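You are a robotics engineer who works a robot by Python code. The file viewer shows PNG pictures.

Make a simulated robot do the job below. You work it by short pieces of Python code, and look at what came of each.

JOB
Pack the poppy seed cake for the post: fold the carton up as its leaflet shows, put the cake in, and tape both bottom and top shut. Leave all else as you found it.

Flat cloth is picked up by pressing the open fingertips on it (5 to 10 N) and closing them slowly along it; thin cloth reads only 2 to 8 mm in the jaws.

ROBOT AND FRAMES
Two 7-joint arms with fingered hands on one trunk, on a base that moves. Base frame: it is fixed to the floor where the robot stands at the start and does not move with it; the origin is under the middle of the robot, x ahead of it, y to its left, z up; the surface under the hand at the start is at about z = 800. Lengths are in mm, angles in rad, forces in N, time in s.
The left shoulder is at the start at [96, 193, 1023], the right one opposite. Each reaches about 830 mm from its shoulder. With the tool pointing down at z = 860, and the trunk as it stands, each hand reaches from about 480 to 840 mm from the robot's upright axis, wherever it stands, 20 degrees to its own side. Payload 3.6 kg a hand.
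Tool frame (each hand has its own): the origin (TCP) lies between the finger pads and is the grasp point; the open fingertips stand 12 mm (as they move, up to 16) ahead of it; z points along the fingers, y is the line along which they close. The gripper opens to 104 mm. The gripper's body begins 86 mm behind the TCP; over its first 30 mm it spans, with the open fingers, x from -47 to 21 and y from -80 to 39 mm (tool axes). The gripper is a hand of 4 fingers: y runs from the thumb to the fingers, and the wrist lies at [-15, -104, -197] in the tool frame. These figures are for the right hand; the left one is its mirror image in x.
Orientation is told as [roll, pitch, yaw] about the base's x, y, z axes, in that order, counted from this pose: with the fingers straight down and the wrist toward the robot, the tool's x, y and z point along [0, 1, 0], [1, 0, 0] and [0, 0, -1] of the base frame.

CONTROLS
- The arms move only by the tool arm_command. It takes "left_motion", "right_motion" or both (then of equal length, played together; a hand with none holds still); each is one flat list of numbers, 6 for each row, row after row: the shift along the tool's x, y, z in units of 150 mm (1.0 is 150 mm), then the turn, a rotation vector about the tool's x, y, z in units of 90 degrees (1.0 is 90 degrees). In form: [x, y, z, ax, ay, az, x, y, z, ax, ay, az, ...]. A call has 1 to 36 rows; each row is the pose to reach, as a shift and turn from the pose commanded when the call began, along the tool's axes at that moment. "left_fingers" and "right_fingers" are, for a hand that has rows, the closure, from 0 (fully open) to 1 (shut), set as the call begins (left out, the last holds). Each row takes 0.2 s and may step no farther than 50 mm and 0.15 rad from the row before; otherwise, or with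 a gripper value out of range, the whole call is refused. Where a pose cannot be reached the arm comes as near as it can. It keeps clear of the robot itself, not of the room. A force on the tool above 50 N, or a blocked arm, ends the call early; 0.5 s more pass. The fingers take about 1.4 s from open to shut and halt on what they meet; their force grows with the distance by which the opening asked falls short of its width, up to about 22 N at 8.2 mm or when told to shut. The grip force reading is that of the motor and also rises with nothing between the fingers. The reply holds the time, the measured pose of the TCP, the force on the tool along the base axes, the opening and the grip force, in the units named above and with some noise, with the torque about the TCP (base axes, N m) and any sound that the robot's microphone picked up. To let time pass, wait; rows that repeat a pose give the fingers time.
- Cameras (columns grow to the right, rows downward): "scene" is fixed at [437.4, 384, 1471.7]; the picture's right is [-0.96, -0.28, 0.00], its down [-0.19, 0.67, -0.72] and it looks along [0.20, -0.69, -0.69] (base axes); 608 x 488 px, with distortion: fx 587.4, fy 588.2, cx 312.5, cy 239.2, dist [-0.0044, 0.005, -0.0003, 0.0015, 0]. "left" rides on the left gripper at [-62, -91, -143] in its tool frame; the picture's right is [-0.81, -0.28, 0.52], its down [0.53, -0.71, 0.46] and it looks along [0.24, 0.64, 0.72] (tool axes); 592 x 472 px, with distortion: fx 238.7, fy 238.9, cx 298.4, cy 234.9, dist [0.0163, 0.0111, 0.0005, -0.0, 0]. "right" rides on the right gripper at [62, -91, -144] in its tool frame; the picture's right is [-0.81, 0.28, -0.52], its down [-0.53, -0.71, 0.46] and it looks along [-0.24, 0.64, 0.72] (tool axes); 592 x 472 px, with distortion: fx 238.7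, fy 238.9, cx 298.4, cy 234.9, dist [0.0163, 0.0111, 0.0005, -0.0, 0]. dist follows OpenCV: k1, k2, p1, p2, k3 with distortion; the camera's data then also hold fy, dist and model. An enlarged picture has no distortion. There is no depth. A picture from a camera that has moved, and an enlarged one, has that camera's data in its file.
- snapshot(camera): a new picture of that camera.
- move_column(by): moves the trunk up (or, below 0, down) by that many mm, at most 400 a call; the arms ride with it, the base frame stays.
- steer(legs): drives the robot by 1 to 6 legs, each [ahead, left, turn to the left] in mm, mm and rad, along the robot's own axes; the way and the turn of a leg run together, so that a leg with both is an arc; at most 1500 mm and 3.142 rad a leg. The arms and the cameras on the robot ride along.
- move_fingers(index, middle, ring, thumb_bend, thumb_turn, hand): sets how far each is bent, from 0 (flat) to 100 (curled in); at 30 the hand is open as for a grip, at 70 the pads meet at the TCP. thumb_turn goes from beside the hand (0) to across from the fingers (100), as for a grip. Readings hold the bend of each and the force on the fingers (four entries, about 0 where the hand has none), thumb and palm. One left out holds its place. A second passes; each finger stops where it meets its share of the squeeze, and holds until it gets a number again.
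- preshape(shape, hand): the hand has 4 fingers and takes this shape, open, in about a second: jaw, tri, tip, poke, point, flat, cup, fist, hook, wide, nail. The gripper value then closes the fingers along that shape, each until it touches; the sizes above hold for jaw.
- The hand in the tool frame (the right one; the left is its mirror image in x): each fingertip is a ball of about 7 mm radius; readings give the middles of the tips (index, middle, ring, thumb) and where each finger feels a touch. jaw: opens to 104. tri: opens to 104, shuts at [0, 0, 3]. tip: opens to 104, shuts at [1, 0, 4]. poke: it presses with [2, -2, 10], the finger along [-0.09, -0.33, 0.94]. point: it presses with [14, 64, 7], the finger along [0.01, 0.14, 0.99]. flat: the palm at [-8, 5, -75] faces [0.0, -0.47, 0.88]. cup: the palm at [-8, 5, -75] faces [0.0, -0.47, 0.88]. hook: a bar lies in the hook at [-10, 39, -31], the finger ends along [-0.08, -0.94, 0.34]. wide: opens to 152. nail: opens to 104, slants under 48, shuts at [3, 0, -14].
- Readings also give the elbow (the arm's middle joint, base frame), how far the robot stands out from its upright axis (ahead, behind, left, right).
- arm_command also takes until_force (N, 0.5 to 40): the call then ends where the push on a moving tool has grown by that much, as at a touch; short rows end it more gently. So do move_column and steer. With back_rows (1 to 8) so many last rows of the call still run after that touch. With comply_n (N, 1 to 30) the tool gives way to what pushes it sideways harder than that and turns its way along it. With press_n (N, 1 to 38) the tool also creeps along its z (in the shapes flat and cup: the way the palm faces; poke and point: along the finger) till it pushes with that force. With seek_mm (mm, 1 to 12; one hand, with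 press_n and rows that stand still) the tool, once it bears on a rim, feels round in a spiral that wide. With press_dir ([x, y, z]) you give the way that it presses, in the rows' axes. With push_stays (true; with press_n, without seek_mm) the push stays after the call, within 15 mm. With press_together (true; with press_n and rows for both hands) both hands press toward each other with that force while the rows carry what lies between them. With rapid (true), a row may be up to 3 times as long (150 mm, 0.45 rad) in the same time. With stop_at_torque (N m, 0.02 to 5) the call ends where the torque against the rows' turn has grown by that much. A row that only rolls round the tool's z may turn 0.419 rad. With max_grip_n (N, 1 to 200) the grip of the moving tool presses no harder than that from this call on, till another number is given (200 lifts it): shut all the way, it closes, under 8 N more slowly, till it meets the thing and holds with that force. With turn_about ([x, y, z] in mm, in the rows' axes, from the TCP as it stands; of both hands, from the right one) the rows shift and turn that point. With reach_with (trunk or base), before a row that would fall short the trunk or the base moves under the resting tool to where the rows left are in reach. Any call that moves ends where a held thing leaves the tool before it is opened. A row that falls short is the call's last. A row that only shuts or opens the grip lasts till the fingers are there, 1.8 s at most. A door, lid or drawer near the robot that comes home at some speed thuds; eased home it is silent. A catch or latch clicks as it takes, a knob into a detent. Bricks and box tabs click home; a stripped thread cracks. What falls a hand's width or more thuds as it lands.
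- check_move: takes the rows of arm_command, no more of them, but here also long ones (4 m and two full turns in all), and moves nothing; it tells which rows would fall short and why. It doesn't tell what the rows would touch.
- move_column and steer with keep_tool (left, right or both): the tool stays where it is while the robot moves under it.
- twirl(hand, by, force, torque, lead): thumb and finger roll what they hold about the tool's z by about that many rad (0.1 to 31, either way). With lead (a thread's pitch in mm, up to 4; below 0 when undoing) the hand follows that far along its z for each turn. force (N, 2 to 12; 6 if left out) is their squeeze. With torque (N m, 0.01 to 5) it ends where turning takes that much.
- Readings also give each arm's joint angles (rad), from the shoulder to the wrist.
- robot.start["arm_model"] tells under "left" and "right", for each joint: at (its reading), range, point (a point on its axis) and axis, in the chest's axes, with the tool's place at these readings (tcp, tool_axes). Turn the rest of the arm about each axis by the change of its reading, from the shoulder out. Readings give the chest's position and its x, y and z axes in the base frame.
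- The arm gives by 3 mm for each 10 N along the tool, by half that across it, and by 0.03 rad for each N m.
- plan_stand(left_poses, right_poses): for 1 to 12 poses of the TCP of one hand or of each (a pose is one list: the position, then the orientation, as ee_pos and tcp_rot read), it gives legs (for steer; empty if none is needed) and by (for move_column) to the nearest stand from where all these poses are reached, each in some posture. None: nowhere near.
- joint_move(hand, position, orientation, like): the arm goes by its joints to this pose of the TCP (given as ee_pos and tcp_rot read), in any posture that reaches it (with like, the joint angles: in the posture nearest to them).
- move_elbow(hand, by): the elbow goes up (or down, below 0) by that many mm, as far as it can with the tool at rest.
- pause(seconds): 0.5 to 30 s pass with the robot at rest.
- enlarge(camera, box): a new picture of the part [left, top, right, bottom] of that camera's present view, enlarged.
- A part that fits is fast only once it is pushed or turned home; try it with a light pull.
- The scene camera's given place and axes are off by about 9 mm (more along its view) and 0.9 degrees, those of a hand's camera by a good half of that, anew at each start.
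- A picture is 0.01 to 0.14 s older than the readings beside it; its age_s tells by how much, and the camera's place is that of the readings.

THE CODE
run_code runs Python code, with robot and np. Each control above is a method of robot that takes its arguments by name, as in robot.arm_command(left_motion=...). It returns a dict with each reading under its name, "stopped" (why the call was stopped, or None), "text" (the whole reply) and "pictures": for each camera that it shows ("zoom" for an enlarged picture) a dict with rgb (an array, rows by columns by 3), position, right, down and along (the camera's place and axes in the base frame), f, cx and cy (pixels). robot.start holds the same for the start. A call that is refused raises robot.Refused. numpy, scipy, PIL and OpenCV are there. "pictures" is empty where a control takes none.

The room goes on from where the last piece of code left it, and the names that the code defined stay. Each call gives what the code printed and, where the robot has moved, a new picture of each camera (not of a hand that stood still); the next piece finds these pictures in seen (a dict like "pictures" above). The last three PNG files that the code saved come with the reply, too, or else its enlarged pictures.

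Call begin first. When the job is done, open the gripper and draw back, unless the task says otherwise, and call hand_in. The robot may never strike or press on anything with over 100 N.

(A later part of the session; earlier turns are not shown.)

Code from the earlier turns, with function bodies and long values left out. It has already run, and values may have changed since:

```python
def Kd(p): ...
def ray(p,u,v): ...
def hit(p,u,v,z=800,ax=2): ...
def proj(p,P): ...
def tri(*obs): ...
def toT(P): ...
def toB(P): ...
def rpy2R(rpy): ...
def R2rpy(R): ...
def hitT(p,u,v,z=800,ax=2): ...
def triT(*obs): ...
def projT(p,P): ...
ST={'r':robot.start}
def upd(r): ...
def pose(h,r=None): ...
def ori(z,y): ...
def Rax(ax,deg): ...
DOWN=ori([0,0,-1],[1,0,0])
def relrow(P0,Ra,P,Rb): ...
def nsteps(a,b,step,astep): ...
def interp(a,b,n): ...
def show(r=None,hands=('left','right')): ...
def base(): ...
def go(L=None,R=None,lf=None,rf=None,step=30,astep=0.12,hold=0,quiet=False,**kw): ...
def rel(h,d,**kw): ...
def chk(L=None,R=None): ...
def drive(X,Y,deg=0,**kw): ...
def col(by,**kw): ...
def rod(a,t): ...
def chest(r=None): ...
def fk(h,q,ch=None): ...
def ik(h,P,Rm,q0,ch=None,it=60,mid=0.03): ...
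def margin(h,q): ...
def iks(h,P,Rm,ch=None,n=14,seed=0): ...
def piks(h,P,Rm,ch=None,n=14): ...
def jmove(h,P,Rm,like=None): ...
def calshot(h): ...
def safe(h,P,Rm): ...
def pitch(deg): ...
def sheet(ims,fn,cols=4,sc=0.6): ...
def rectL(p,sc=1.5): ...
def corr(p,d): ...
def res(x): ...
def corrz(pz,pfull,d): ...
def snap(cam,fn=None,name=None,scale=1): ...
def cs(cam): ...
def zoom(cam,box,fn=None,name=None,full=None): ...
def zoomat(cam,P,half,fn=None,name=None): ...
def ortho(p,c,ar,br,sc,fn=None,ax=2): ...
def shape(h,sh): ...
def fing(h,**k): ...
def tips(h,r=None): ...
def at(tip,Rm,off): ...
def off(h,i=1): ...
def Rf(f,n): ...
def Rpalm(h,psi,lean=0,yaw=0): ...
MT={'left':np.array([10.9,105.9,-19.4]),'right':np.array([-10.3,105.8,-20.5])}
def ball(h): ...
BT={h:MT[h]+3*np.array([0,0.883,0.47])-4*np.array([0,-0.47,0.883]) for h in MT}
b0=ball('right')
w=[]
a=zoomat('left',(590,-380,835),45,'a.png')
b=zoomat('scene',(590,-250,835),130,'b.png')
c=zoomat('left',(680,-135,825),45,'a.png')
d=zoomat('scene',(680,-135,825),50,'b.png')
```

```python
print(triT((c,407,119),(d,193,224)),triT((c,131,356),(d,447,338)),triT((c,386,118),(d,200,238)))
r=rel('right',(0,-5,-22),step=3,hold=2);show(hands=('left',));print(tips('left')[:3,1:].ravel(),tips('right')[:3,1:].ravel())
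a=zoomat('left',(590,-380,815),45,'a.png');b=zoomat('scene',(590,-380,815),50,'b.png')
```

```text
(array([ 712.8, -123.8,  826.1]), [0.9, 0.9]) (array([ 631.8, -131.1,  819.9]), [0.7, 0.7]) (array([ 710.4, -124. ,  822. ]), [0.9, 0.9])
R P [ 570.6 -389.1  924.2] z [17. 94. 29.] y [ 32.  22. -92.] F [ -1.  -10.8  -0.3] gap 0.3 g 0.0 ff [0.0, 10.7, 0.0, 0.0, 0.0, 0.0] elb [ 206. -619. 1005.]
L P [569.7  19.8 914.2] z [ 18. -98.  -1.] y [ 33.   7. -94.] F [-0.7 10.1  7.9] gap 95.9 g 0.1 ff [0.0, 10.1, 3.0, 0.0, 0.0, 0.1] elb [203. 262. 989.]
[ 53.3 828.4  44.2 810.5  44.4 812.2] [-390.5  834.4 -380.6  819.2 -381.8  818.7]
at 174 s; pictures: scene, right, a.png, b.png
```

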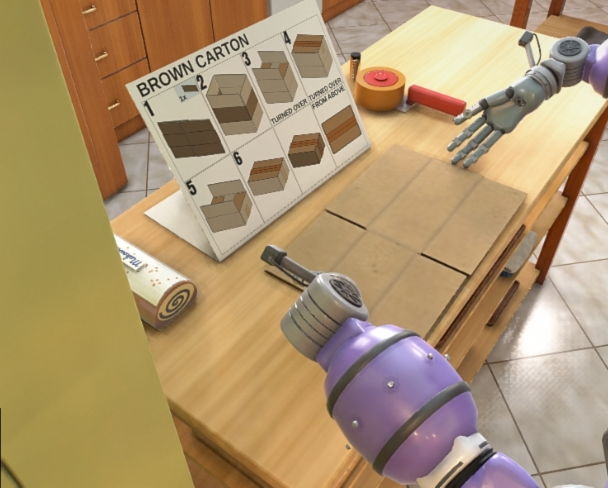

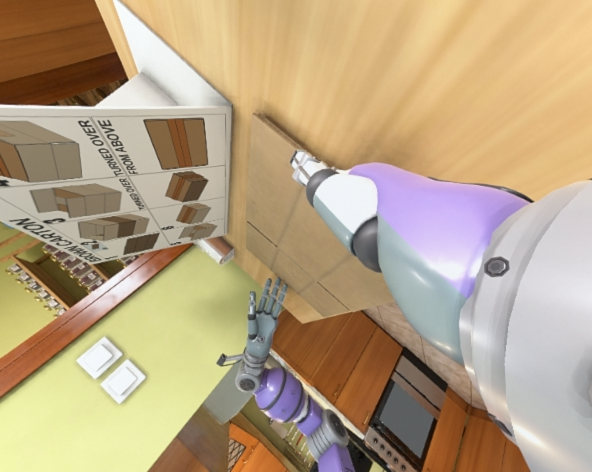

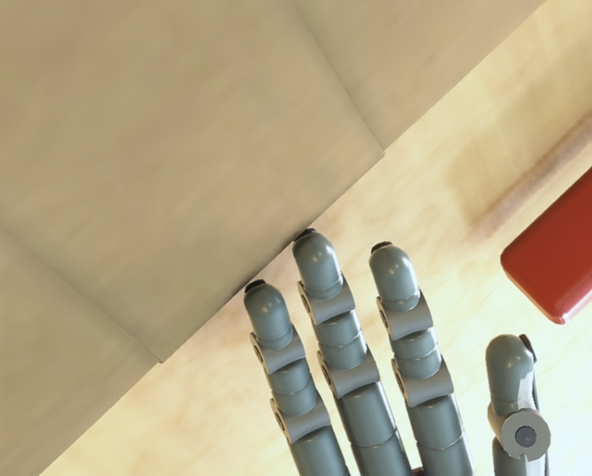

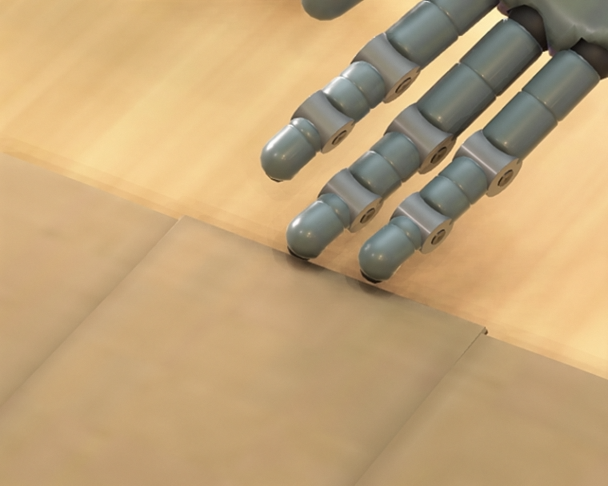

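```python
P,R=pose('right');ft=np.array(ST['r']['right_fingertips'])
fdir=np.array([0,0.883,0.47]);ndir=np.array([0,-0.47,0.883])
for i,ua,ub in ((0,(381,243),(275,181)),(2,(255,281),(373,282)),(1,(305,230),(300,259))):
    X,e=triT((a,*ua),(b,*ub));t=R.T@(X-P)-ft[i];print(i,X,e,'x',t[0].round(1),'f',(t@fdir).round(1),'n',(t@ndir).round(1))
for i,ua,ub in ((0,(389,261),(278,162)),(2,(261,299),(376,260))):
    X,e=triT((a,*ua),(b,*ub));t=R.T@(X-P)-ft[i];print('ball',i,X,e,'x',t[0].round(1),'f',(t@fdir).round(1),'n',(t@ndir).round(1))
rel('right',(0,-10,0),step=1,hold=2)
go(L=[(pose('left')[0]+[0,6,4],None),(pose('left')[0]+[0,20,100],None)],R=[(pose('right')[0]+[0,-8,4],None),(pose('right')[0]+[0,-10,100],None)],step=15)
```

```text
0 [ 609.5 -389.8  828.8] [2.0, 2.0] x 0.6 f 5.0 n -3.3
2 [ 569.  -381.7  812.3] [2.0, 2.0] x 0.4 f 5.1 n -4.3
1 [ 592.9 -379.7  812. ] [2.1, 2.1] x -0.5 f 6.0 n -4.2
ball 0 [ 608.1 -387.9  836.4] [0.7, 0.7] x 0.9 f 0.7 n 3.3
ball 2 [ 567.9 -380.3  820. ] [0.2, 0.2] x 1.1 f 0.5 n 2.0
R P [ 570.2 -393.9  925.1] z [17. 94. 31.] y [ 31.  25. -92.] F [ 0.2 -4.1 -0.4] gap 0.3 g 0.0 ff [0.0, 4.2, 0.0, 0.1, 0.0, 0.1] elb [ 208. -616.  999.]
  off target right 5.3 mm 1.4 deg
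L P [ 569.2   36.7 1013.3] z [ 17. -99.   2.] y [ 32.   3. -95.] F [-0.4 -0.3  0.2] gap 95.9 g 0.1 ff [0.0, 0.0, 0.0, 0.0, 0.0, 0.1] elb [ 216.  275. 1027.]
R P [ 570.3 -405.2 1026.3] z [17. 93. 32.] y [ 31.  26. -91.] F [-0.4  0.6  0.5] gap 0.3 g 0.0 ff [0.0, 0.0, 0.0, 0.1, 0.1, 0.0] elb [ 204. -636. 1040.]
at 179 s; pictures: scene, right, left
```

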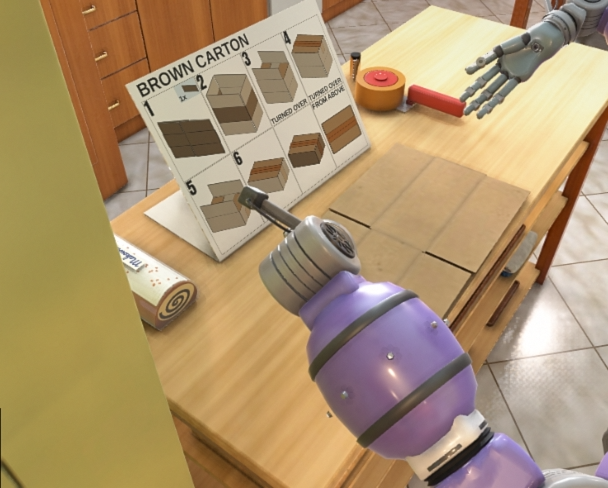

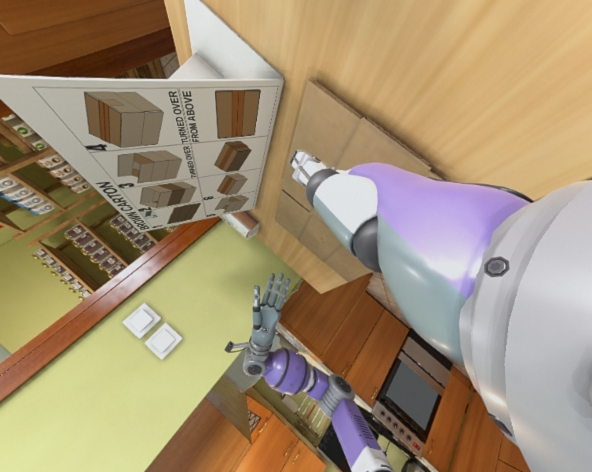

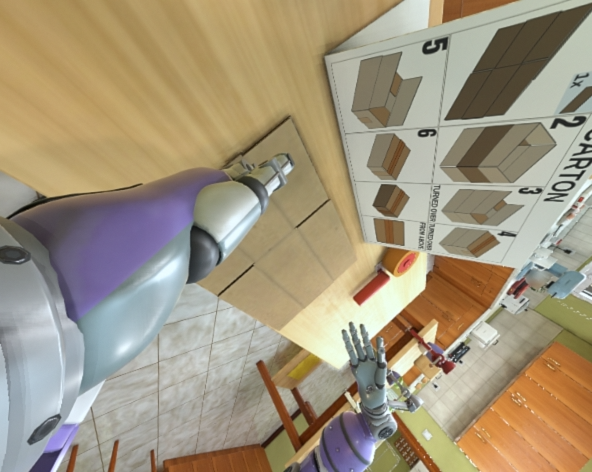

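```python
go(L=((540,90,990),Rax('z',10)@pitch(10)),R=((540,-450,990),Rax('z',-10)@pitch(10)),quiet=True)
drive(-80,-176)
RLh=Rax('z',-60)@DOWN;RRn=pitch(5)
wl=[(at((575,-100,880),RLh,MT['left']),RLh)]
wr=[(at((400,-175,850),RRn,MT['right']),RRn)]
c=chk(L=wl,R=wr)
if 'every row is in reach' in c['text']:
    go(L=wl,R=wr);print(tips('left'));print(tips('right'));print(ST['r']['left_joint angles'],ST['r']['right_joint angles'])
    p=snap('left');ortho(p,811,(400,750),(-420,80),2,'a.png');
```

```text
base T [ -81.2 -181.5] heading rel -0.3 chest [ -24.6 -181.  1156.8] trunk [-381.0, 155.0] out [638.0, 265.0, 542.0, 548.0]
every row is in reach
left fingertips at the last pose, as now bent (base frame): [[480.0, -287.0, 886.0], [504.0, -290.0, 876.0], [525.0, -281.0, 885.0], [445.0, -254.0, 908.0]]
right fingertips at the last pose, as now bent (base frame): [[311.0, -278.0, 850.0], [316.0, -303.0, 849.0], [299.0, -321.0, 853.0], [284.0, -237.0, 873.0]]
L P [511.3 -13.1 862.5] z [   0.    0. -100.] y [ 50. -87.  -0.] F [-0.7  0.3  0.6] gap 95.9 g 0.0 ff [0.0, 0.0, 0.0, 0.1, 0.1, 0.0] elb [ 214.  205. 1034.]
R P [ 297.2 -165.2  820.3] z [   9.    0. -100.] y [100.  -0.   9.] F [ 0.  -0.6  0.4] gap 0.3 g 0.2 ff [0.0, 0.0, 0.0, 0.0, 0.0, 0.0] elb [ 220. -462.  953.]
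[[ 548.4 -101.9  887.7]
 [ 572.2  -97.2  876.4]
 [ 588.3  -82.2  885.9]
 [ 504.4  -83.4  909.6]]
[[ 388.3 -152.7  848.9]
 [ 401.1 -176.5  848.3]
 [ 392.4 -198.5  852.8]
 [ 349.5 -125.   872.7]]
[1.541, 0.752, -0.979, 1.426, 1.487, -1.138, -0.572] [1.372, 0.375, -1.51, 2.288, 0.155, -1.916, 1.566]
at 189 s; pictures: scene, right, left, a.png
```

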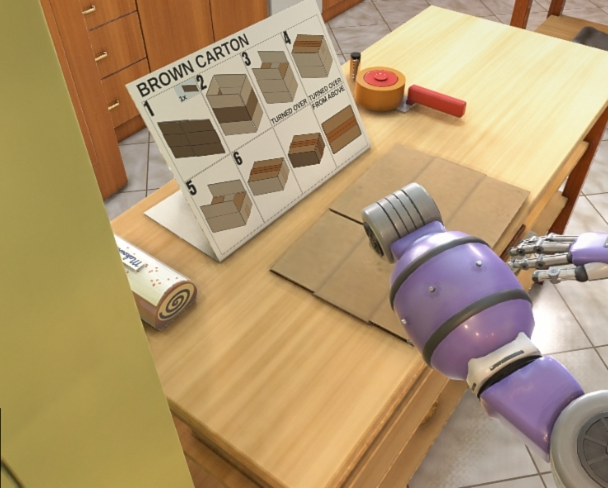

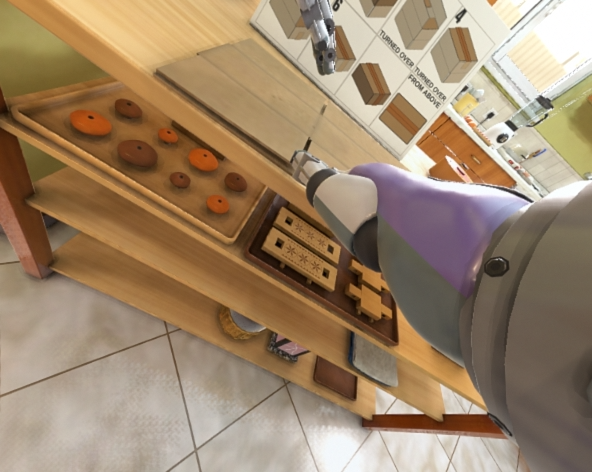

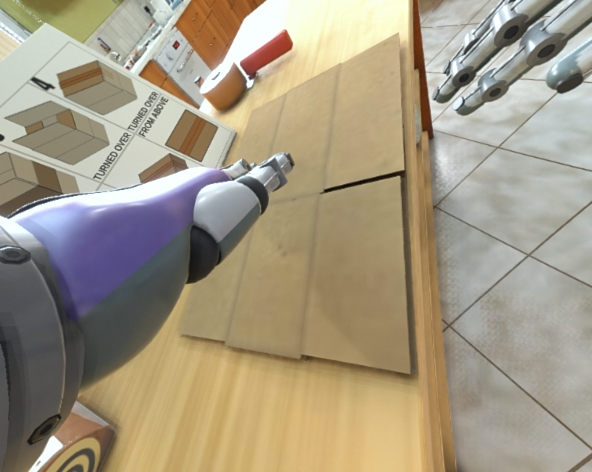

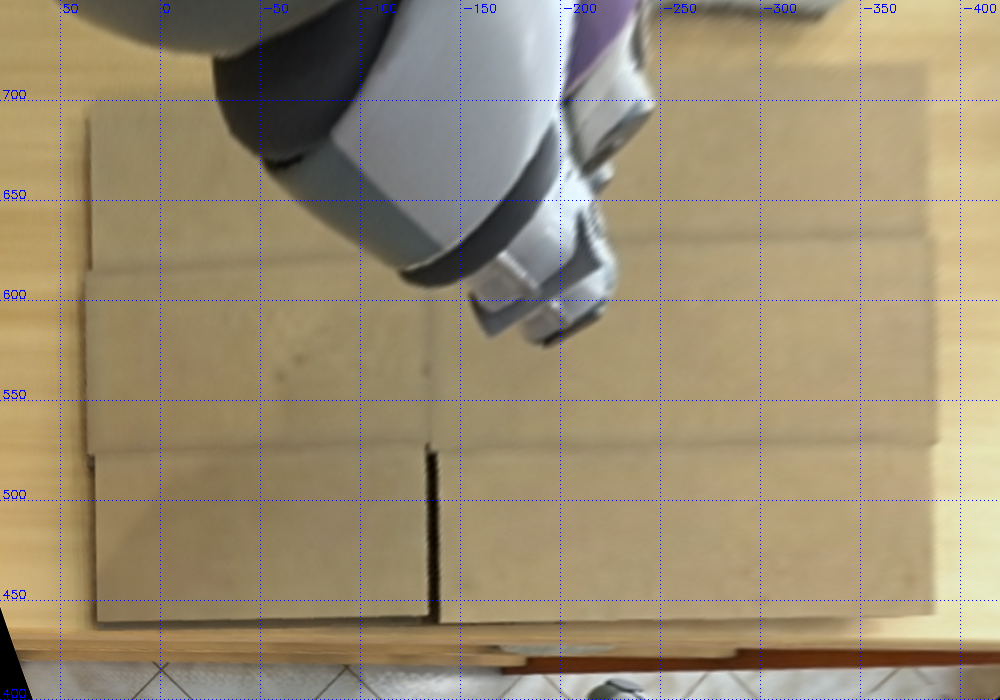

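```python
go(R=(at((422,-180,807),RRn,MT['right']),RRn),step=10,hold=2);print(tips('right'))
a=zoomat('left',(432,-180,808),30,'a.png');b=zoomat('scene',(432,-180,808),40,'b.png');c=zoomat('right',(439,-125,808),35,'c.png')
```

```text
R P [ 320.3 -171.7  779.2] z [   9.    0. -100.] y [100.  -0.   9.] F [ 0.   0.  -0.6] gap 0.3 g 0.0 ff [0.0, 0.1, 0.0, 0.1, 0.1, 0.0] elb [ 205. -475.  943.]
[[ 411.3 -159.1  807.8]
 [ 424.1 -182.9  807.2]
 [ 415.4 -204.9  811.7]
 [ 372.5 -131.4  831.6]]
at 190 s; pictures: scene, right, a.png, b.png, c.png
```

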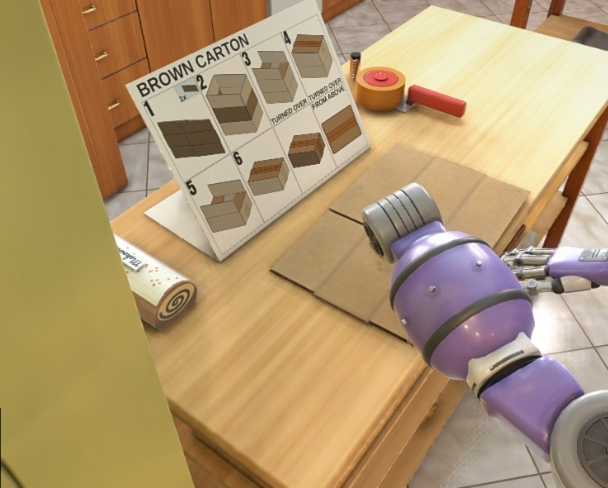

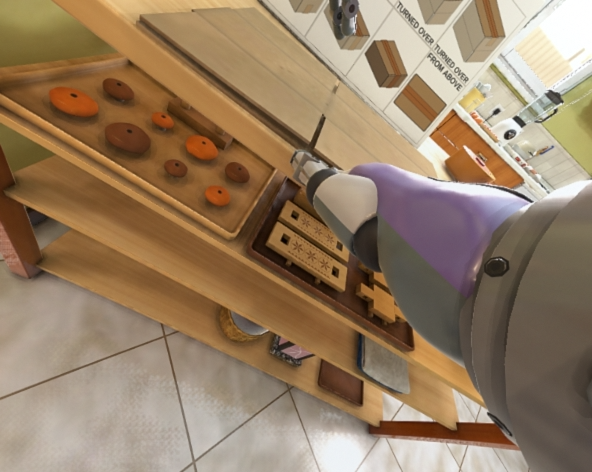

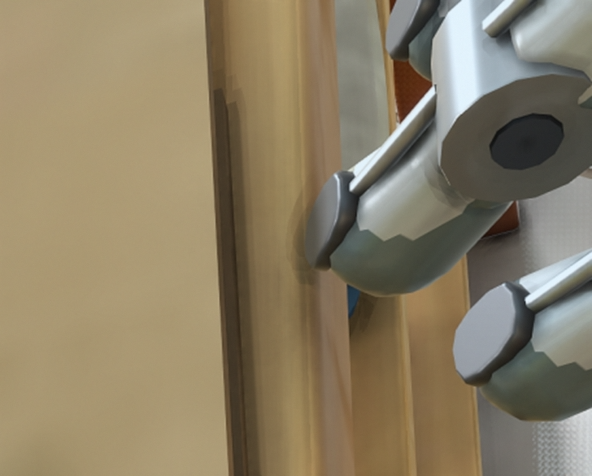

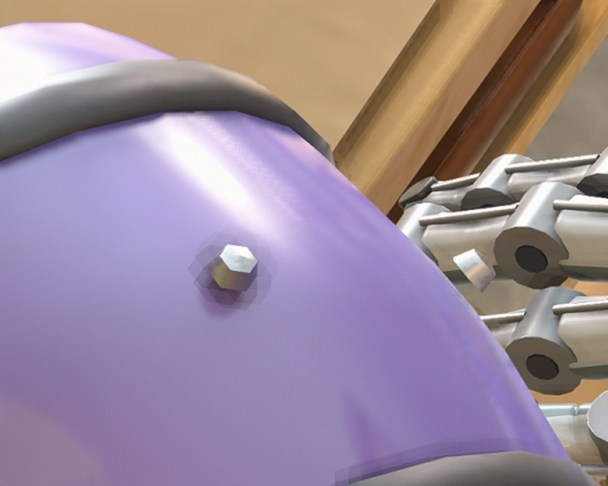

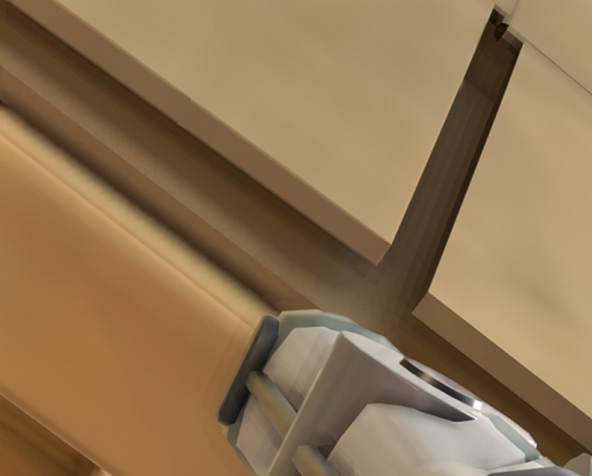

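```python
t=tips('right')
print('mid tip px',projT(a,t[1]),'index',projT(a,t[0]))
for uv in [(319,268),(305,232),(345,172),(385,295),(395,235)]:print(uv,hitT(a,*uv,z=t[1][1],ax=1))
for uv in [(468,383),(455,345),(512,283),(550,420)]:print('idx',uv,hitT(a,*uv,z=t[0][1],ax=1))
a2=zoomat('left',(439,-135,808),30,'a.png')
print([hitT(c,*uv,z=439,ax=0) for uv in [(428,293),(413,311),(391,243),(380,264),(280,276),(270,300)]])
```

```text
mid tip px [[381.3 200.3]] index [[542.9 330.3]]
(319, 268) [ 430.9 -182.9  800.6]
(305, 232) [ 431.4 -182.9  806. ]
(345, 172) [ 426.8 -182.9  812.2]
(385, 295) [ 425.4 -182.9  794.4]
(395, 235) [ 423.5 -182.9  802.2]
idx (468, 383) [ 418.1 -159.1  803.4]
idx (455, 345) [ 418.6 -159.1  808.8]
idx (512, 283) [ 413.2 -159.1  814.8]
idx (550, 420) [ 411.7 -159.1  795.6]
[array([ 439. , -140.1,  813.1]), array([ 439. , -140. ,  810.3]), array([ 439. , -133.3,  815. ]), array([ 439. , -133.8,  812.3]), array([ 439. , -125.4,  803.6]), array([ 439. , -126.1,  800.4])]
at 190 s; pictures: a.png
```

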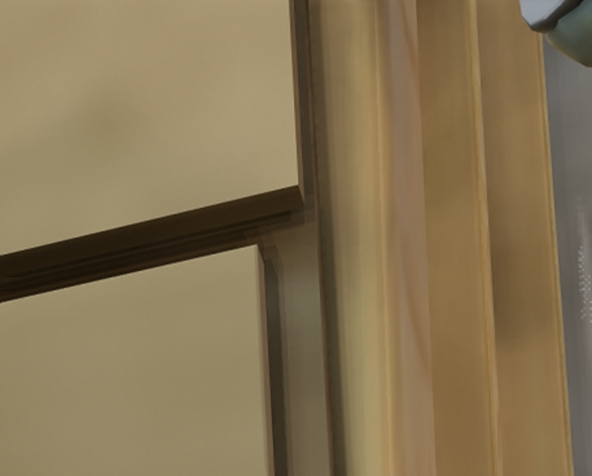

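```python
go(R=(at((422,-238,806),RRn,MT['right']),RRn),step=15,hold=1)
rel('left',(0,0,-45),step=15,quiet=True)
r=rel('left',(0,0,-35),step=3,until_force=8);print(tips('left')[:3].ravel(),tips('right')[1])
a=zoomat('left',(436,-238,808),25,'a.png');c=zoomat('right',(439,-175,808),45,'c.png')
```

```text
R P [ 317.7 -225.4  776.1] z [   9.    0. -100.] y [100.  -0.   9.] F [-1.  -0.5  1. ] gap 0.3 g 0.0 ff [0.1, 0.0, 0.1, 0.0, 0.0, 0.0] elb [ 191. -531.  964.]
L P [513.4 -15.8 792. ] z [   2.   -2. -100.] y [ 50. -86.   3.] F [0.7 0.2 4. ] gap 95.9 g 0.0 ff [0.6, 3.5, 0.2, 0.0, 0.1, 0.0] elb [ 204.  194. 1006.]
STOPPED: stopped in row 12 (left hand): the force on the tool changed by as much as was asked; the commanded pose now lies on the row's line, as far along as the tool got
  off target left 11.3 mm 1.6 deg
[ 550.8 -104.4  818.2  576.2 -103.8  817.8  590.5  -83.   818.9] [ 421.5 -236.8  804.1]
at 195 s; pictures: scene, right, left, a.png, c.png
```

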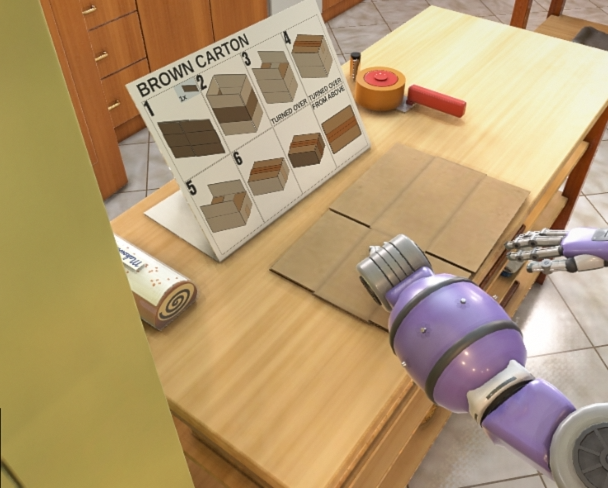

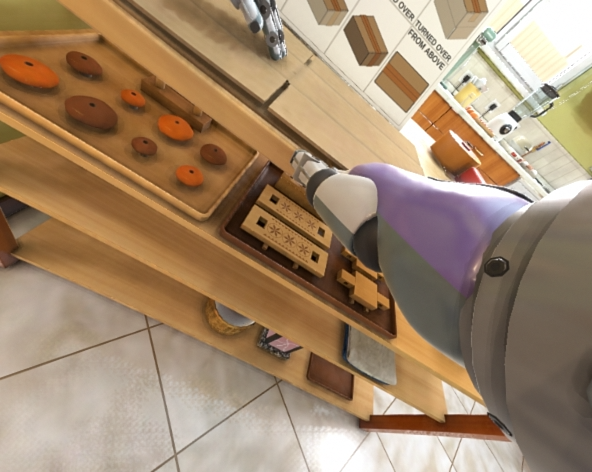

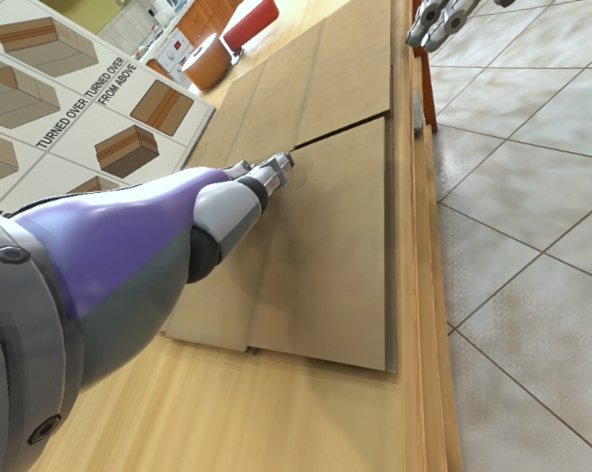

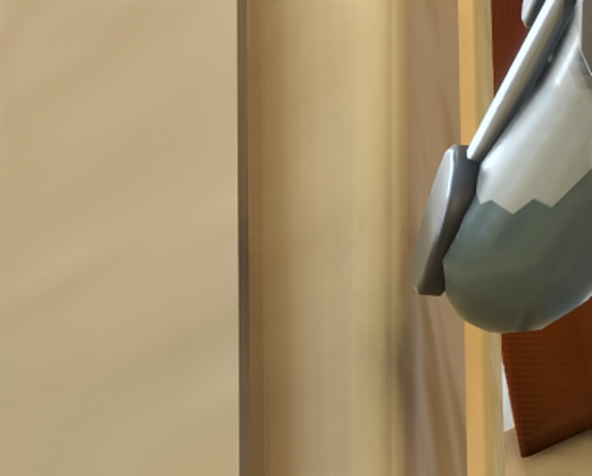

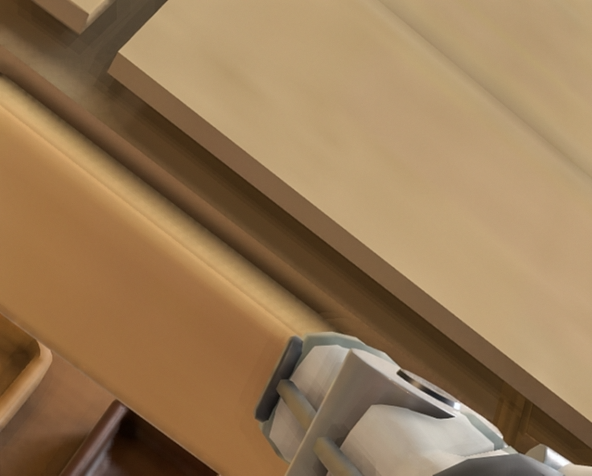

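```python
rel('left',(0,0,-4),step=1,hold=2)
RRn=pitch(21)
go(R=(at((422,-238,807.5),RRn,MT['right']),RRn),step=15,hold=2);print(tips('right')[1],ST['r']['right_joint angles'])
t=tips('right')[1]
r=rel('right',(437-t[0],0,807.5-t[2]),step=1,until_force=2.5);print(tips('right')[1])
a=zoomat('left',(436,-238,808),25,'a.png');c=zoomat('right',(439,-175,808),45,'c.png')
```

```text
L P [513.8 -16.1 791.5] z [   3.   -3. -100.] y [ 50. -87.   4.] F [-0.9  0.4  8.6] gap 0.2 g 0.1 ff [1.7, 7.2, 0.1, 0.0, 0.0, 0.0] elb [ 201.  193. 1007.]
R P [ 330.  -228.4  750.4] z [ 36.  -0. -93.] y [93. -0. 36.] F [0.1 0.4 0.3] gap 0.3 g 0.1 ff [0.0, 0.0, 0.1, 0.0, 0.0, 0.1] elb [ 168. -527.  938.]
[ 421.9 -239.7  806.3] [1.234, 0.607, -1.703, 2.176, -0.37, -1.606, 1.672]
R P [ 343.  -229.4  751. ] z [ 36.  -0. -93.] y [93. -0. 36.] F [-0.2  0.8 -0.6] gap 0.3 g 0.1 ff [0.0, 1.0, 0.1, 0.0, 0.0, 0.1] elb [ 170. -531.  947.]
STOPPED: stopped in row 16 (right hand): the force on the tool changed by as much as was asked; the commanded pose now lies on the row's line, as far along as the tool got
[ 435.  -240.8  806.7]
at 202 s; pictures: scene, right, left, a.png, c.png
```

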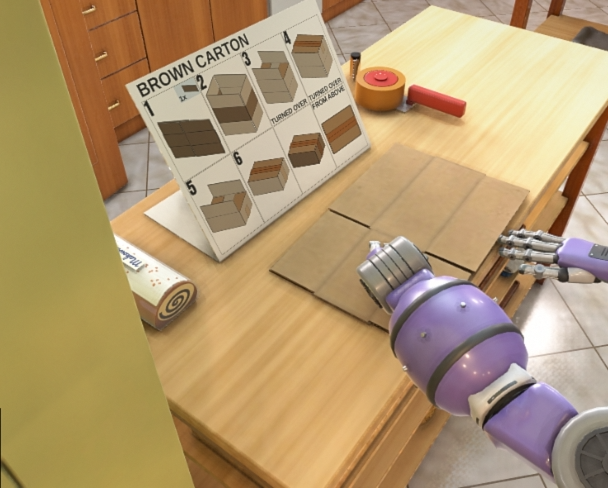

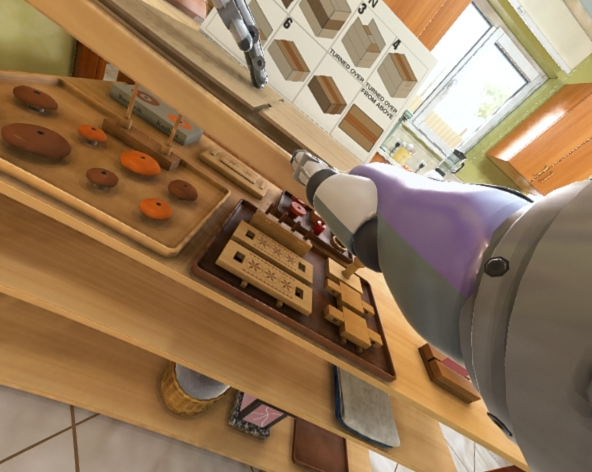

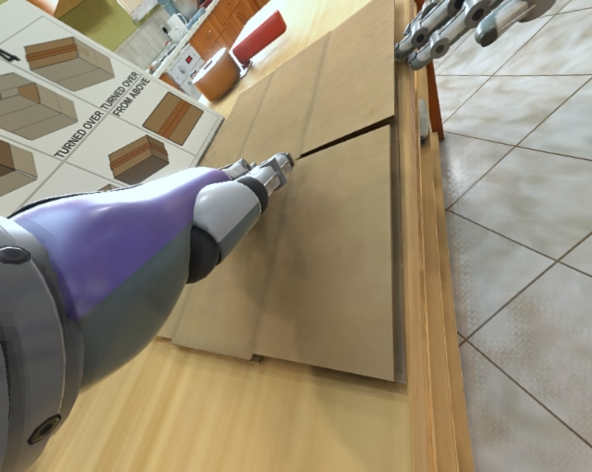

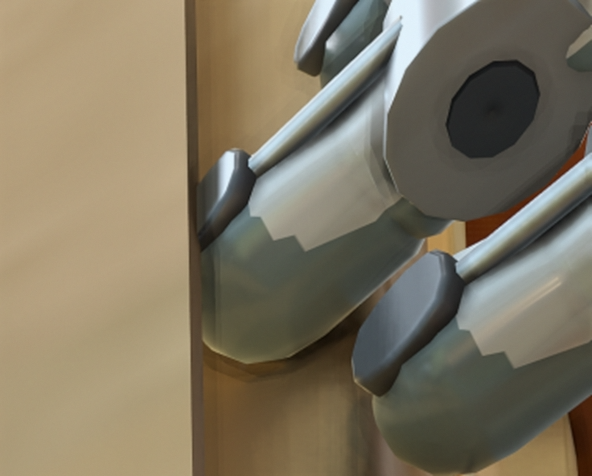

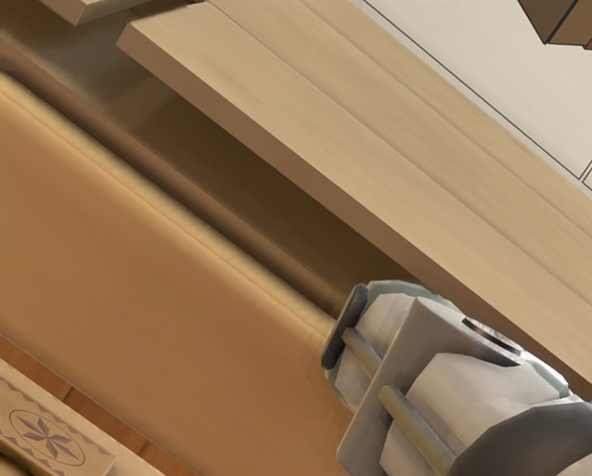

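```python
t0=tips('right')[1]
pts=[t0+[1.5,0,4],t0+[4,0,9],t0+[9,0,16],t0+[16,0,23],t0+[24,0,29]]
r=go(R=[(at(p_,RRn,MT['right']),RRn) for p_ in pts],step=2,hold=3,until_force=8);show(hands=('left',));print(tips('right')[1])
a=zoomat('left',(470,-200,830),70,'a.png');c=zoomat('right',(470,-175,820),90,'c.png')
```

```text
R P [ 368.7 -231.   777.5] z [ 35.   0. -94.] y [94.  0. 35.] F [-1.7 -1.6 -3.2] gap 0.3 g 0.0 ff [0.1, 3.5, 0.1, 0.0, 0.0, 0.0] elb [ 185. -536.  956.]
L P [517.5 -16.5 794.5] z [   4.   -5. -100.] y [ 50. -86.   6.] F [2.  0.7 5.2] gap 0.1 g 0.0 ff [0.0, 5.1, 0.0, 0.0, 0.0, 0.0] elb [ 201.  195. 1004.]
[ 462.  -241.7  834. ]
at 208 s; pictures: scene, right, left, a.png, c.png
```

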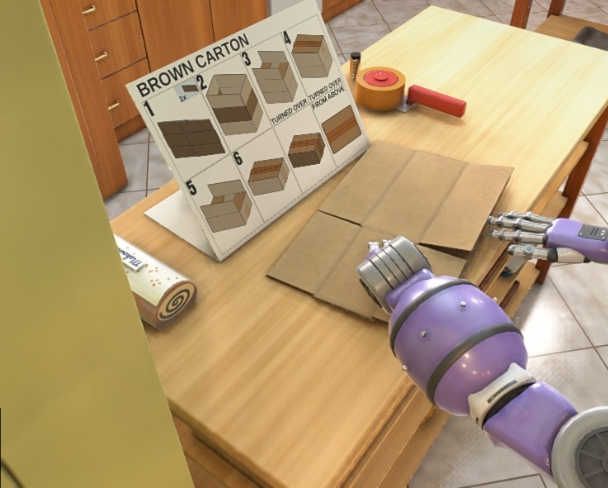

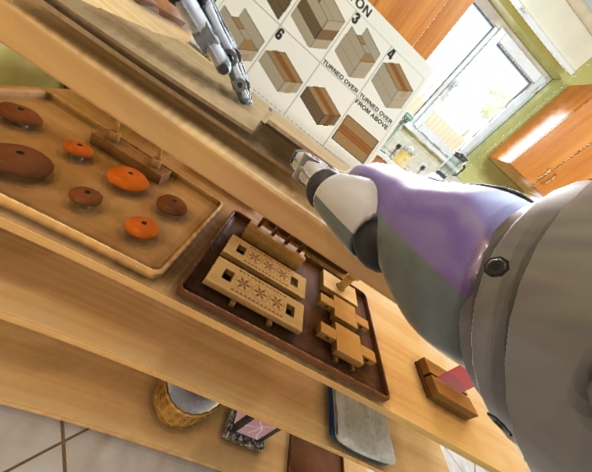

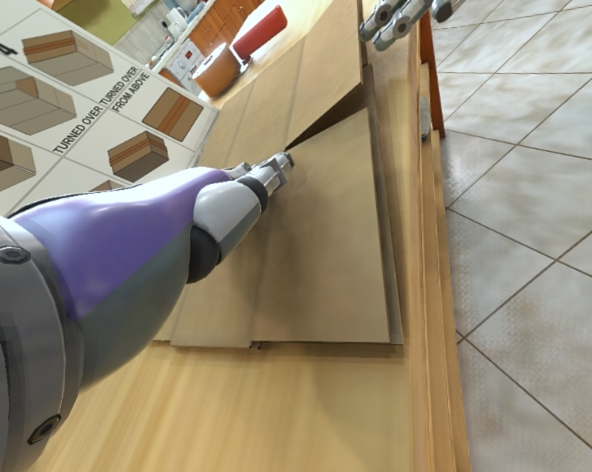

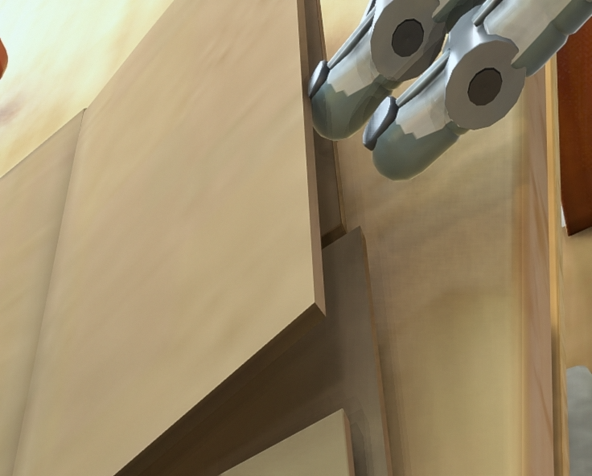

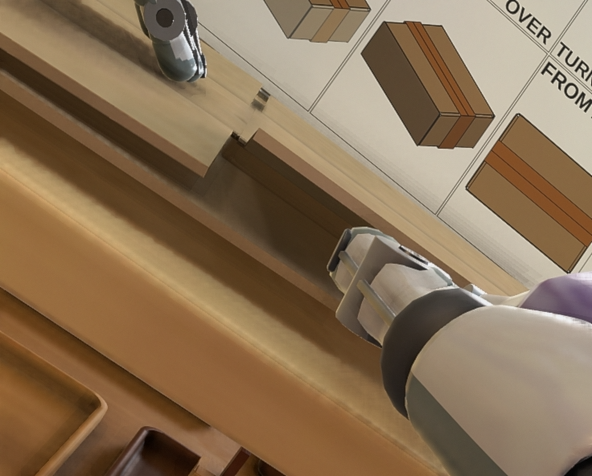

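```python
p=snap('scene');ortho(p,810,(400,820),(-450,100),2,'a.png');zoomat('scene',(750,-345,805),40,'b.png');zoomat('left',(750,-345,805),40,'c.png');
```

```text
at 208 s; pictures: a.png, b.png, c.png
```

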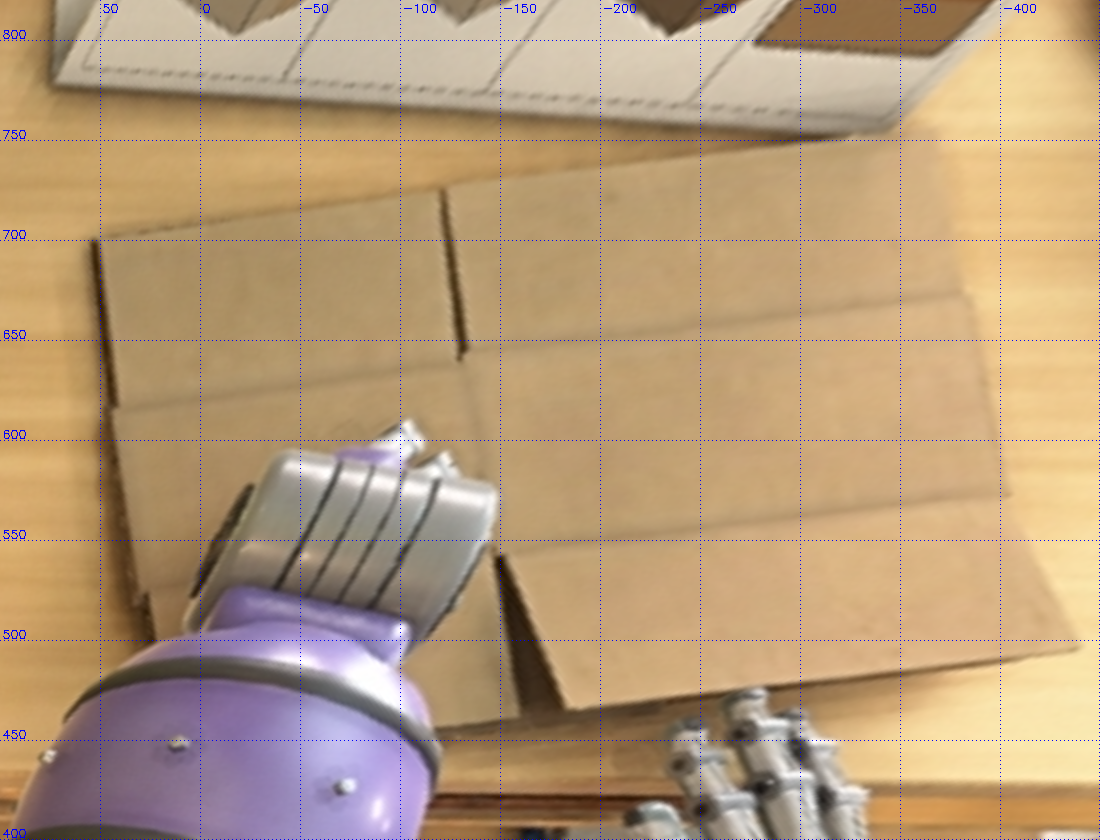

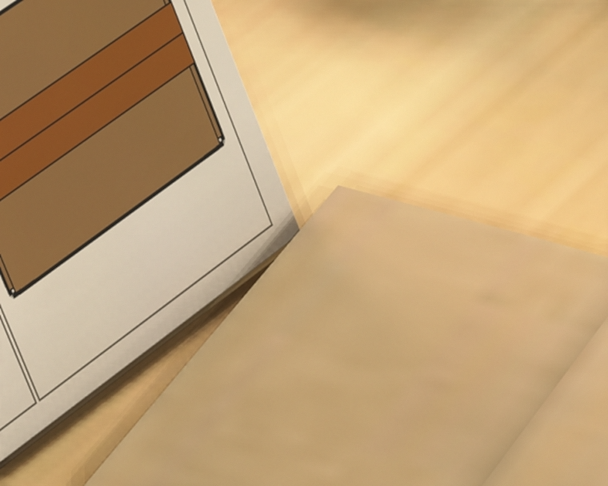

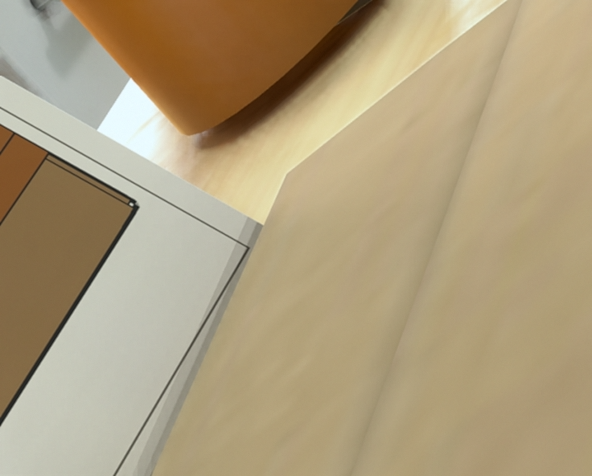

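```python
r=rel('right',(-20,0,1),step=2,hold=2,until_force=8);print(tips('right')[1])
r=rel('left',(0,0,-10),step=1,hold=2,until_force=12);print(tips('left')[:3].ravel());show(hands=('right',))
p=snap('scene');ortho(p,810,(400,820),(-450,100),1.6,'b.png')
a=zoomat('left',(470,-200,830),70,'a.png')
```

```text
R P [ 350.4 -229.2  779.2] z [ 36.   0. -93.] y [93.  1. 36.] F [-0.  -0.4 -0.1] gap 0.3 g 0.0 ff [0.0, 0.0, 0.1, 0.1, 0.0, 0.0] elb [ 182. -534.  954.]
[ 442.9 -239.3  835.2]
L P [516.3 -17.8 787.6] z [   5.   -6. -100.] y [ 50. -87.   8.] F [-0.6  2.4  9.5] gap 0.1 g 0.0 ff [0.1, 8.5, 0.0, 0.0, 0.1, 0.1] elb [ 198.  195. 1002.]
  off target left 5.9 mm 1.9 deg
[ 552.7 -105.3  818.7  576.  -104.1  817.2  592.1  -84.2  819.7]
R P [ 350.  -229.3  779.4] z [ 36.  -0. -93.] y [93.  1. 36.] F [-0.8 -0.4 -0.1] gap 0.3 g 0.0 ff [0.1, 0.1, 0.0, 0.0, 0.0, 0.1] elb [ 182. -534.  954.]
at 214 s; pictures: scene, right, left, b.png, a.png
```

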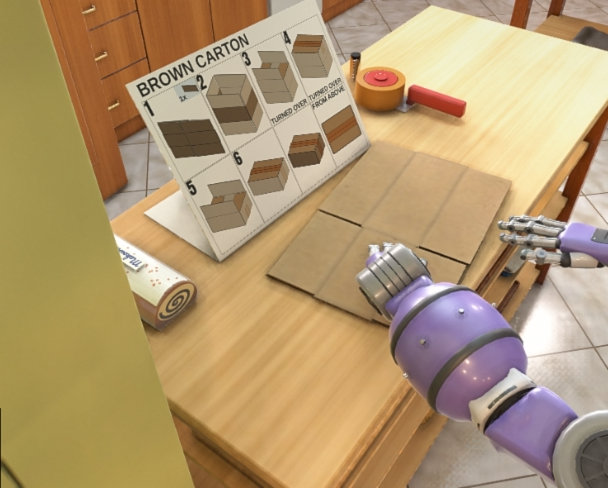

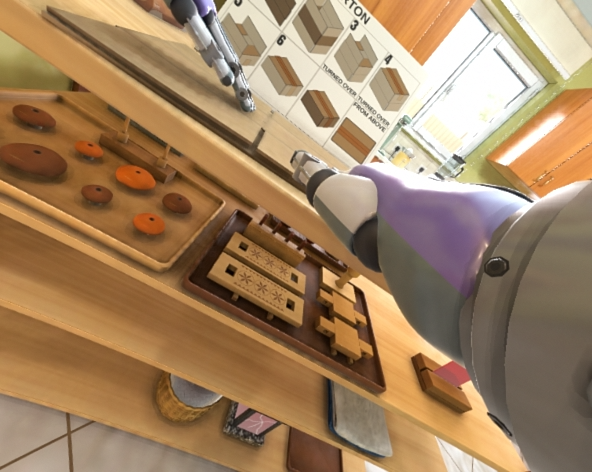

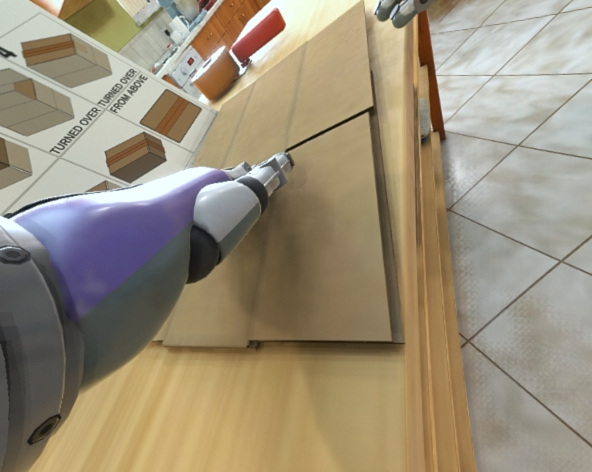

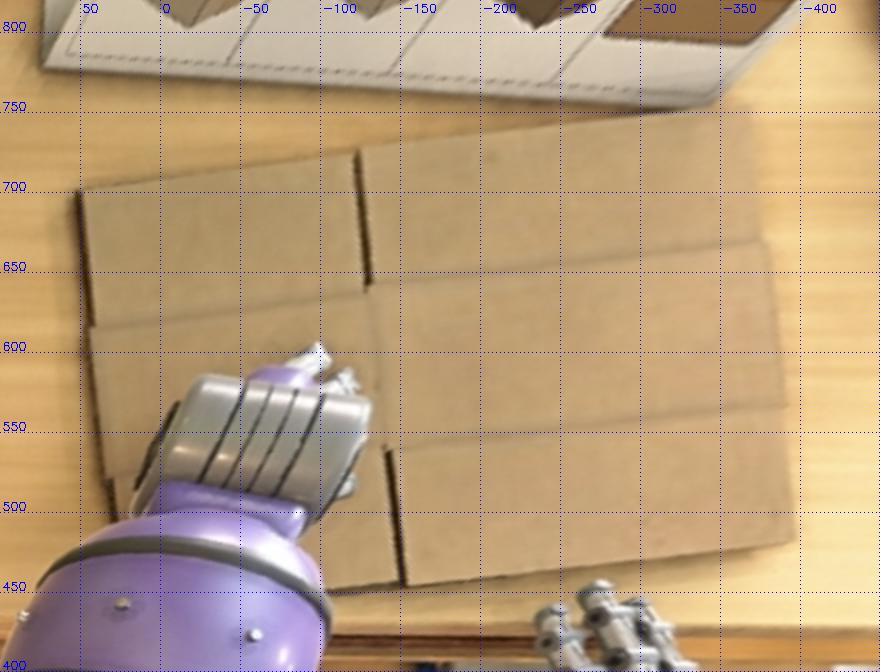

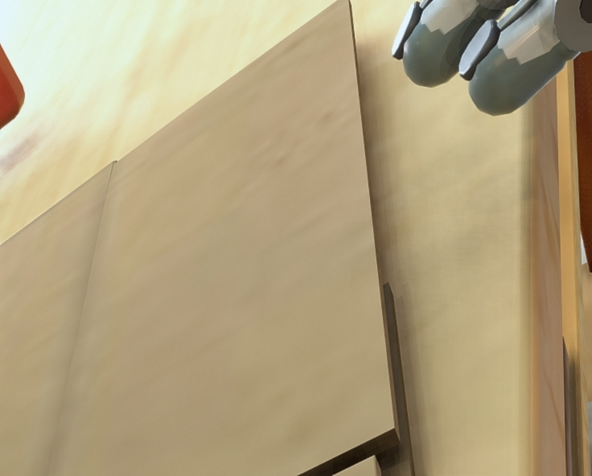

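```python
rel('right',(-60,0,0),quiet=True)
rel('left',(0,0,90),step=15,quiet=True)
shape('left','jaw')
drive(-50,-176)
RLj=Rax('z',-84)@DOWN
wl=[((618,-150,900),RLj),((618,-150,845),RLj)]
c=chk(L=wl)
go(L=wl);print(tips('left'),ST['r']['left_joint angles'])
r=rel('left',(0,0,-35),step=2,until_force=8);print(tips('left'))
```

```text
base T [ -52.1 -175.8] heading rel 0.2 chest [   6.9 -175.6 1157.3] trunk [-381.0, 155.0] out [666.0, 264.0, 464.0, 414.0]
left hand would fall short: row 2 (row 2: the arm is stretched; short by 37.0 mm and 0.0 rad; the last pose is in reach with the trunk moved by -50.0 mm; with reach_with the robot looks for a place from which the rows are in reach)
left fingertips at the last pose, as now bent (base frame): [[508.0, -410.0, 841.0], [524.0, -415.0, 841.0], [540.0, -420.0, 844.0], [541.0, -297.0, 843.0]]
L P [ 617.  -150.6  889. ] z [   0.   -0. -100.] y [ 11. -99.   0.] F [-0.1 -1.2 -0.3] gap 97.3 g 0.0 ff [0.1, 0.1, 0.0, 0.0, 0.1, 0.0] elb [ 336.  -11. 1111.]
>> left hand out of reach, approached as far as the arm can: row 7 (row 7: the arm is stretched; short by 18.0 mm and 0.0 rad)
  off target left 44.0 mm 0.2 deg
[[ 617.2 -209.6  886.2]
 [ 634.6 -209.3  886.3]
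 [ 650.8 -207.   888.8]
 [ 609.7  -91.4  887.8]] [1.908, -0.016, -0.888, 0.237, 1.494, -1.367, -1.34]
L P [ 614.2 -150.6  869.9] z [   0.   -0. -100.] y [ 11. -99.   0.] F [ 0.  -0.6  0. ] gap 97.3 g 0.0 ff [0.0, 0.0, 0.1, 0.0, 0.1, 0.1] elb [ 331.  -23. 1110.]
>> left hand out of reach, approached as far as the arm can: row 11 (row 11: the arm is stretched; short by 3.0 mm and 0.0 rad)
  off target left 16.1 mm 0.1 deg
[[ 614.4 -209.5  867. ]
 [ 631.8 -209.2  867.2]
 [ 648.  -207.   869.6]
 [ 606.9  -91.3  868.7]]
at 223 s; pictures: scene, right, left
```

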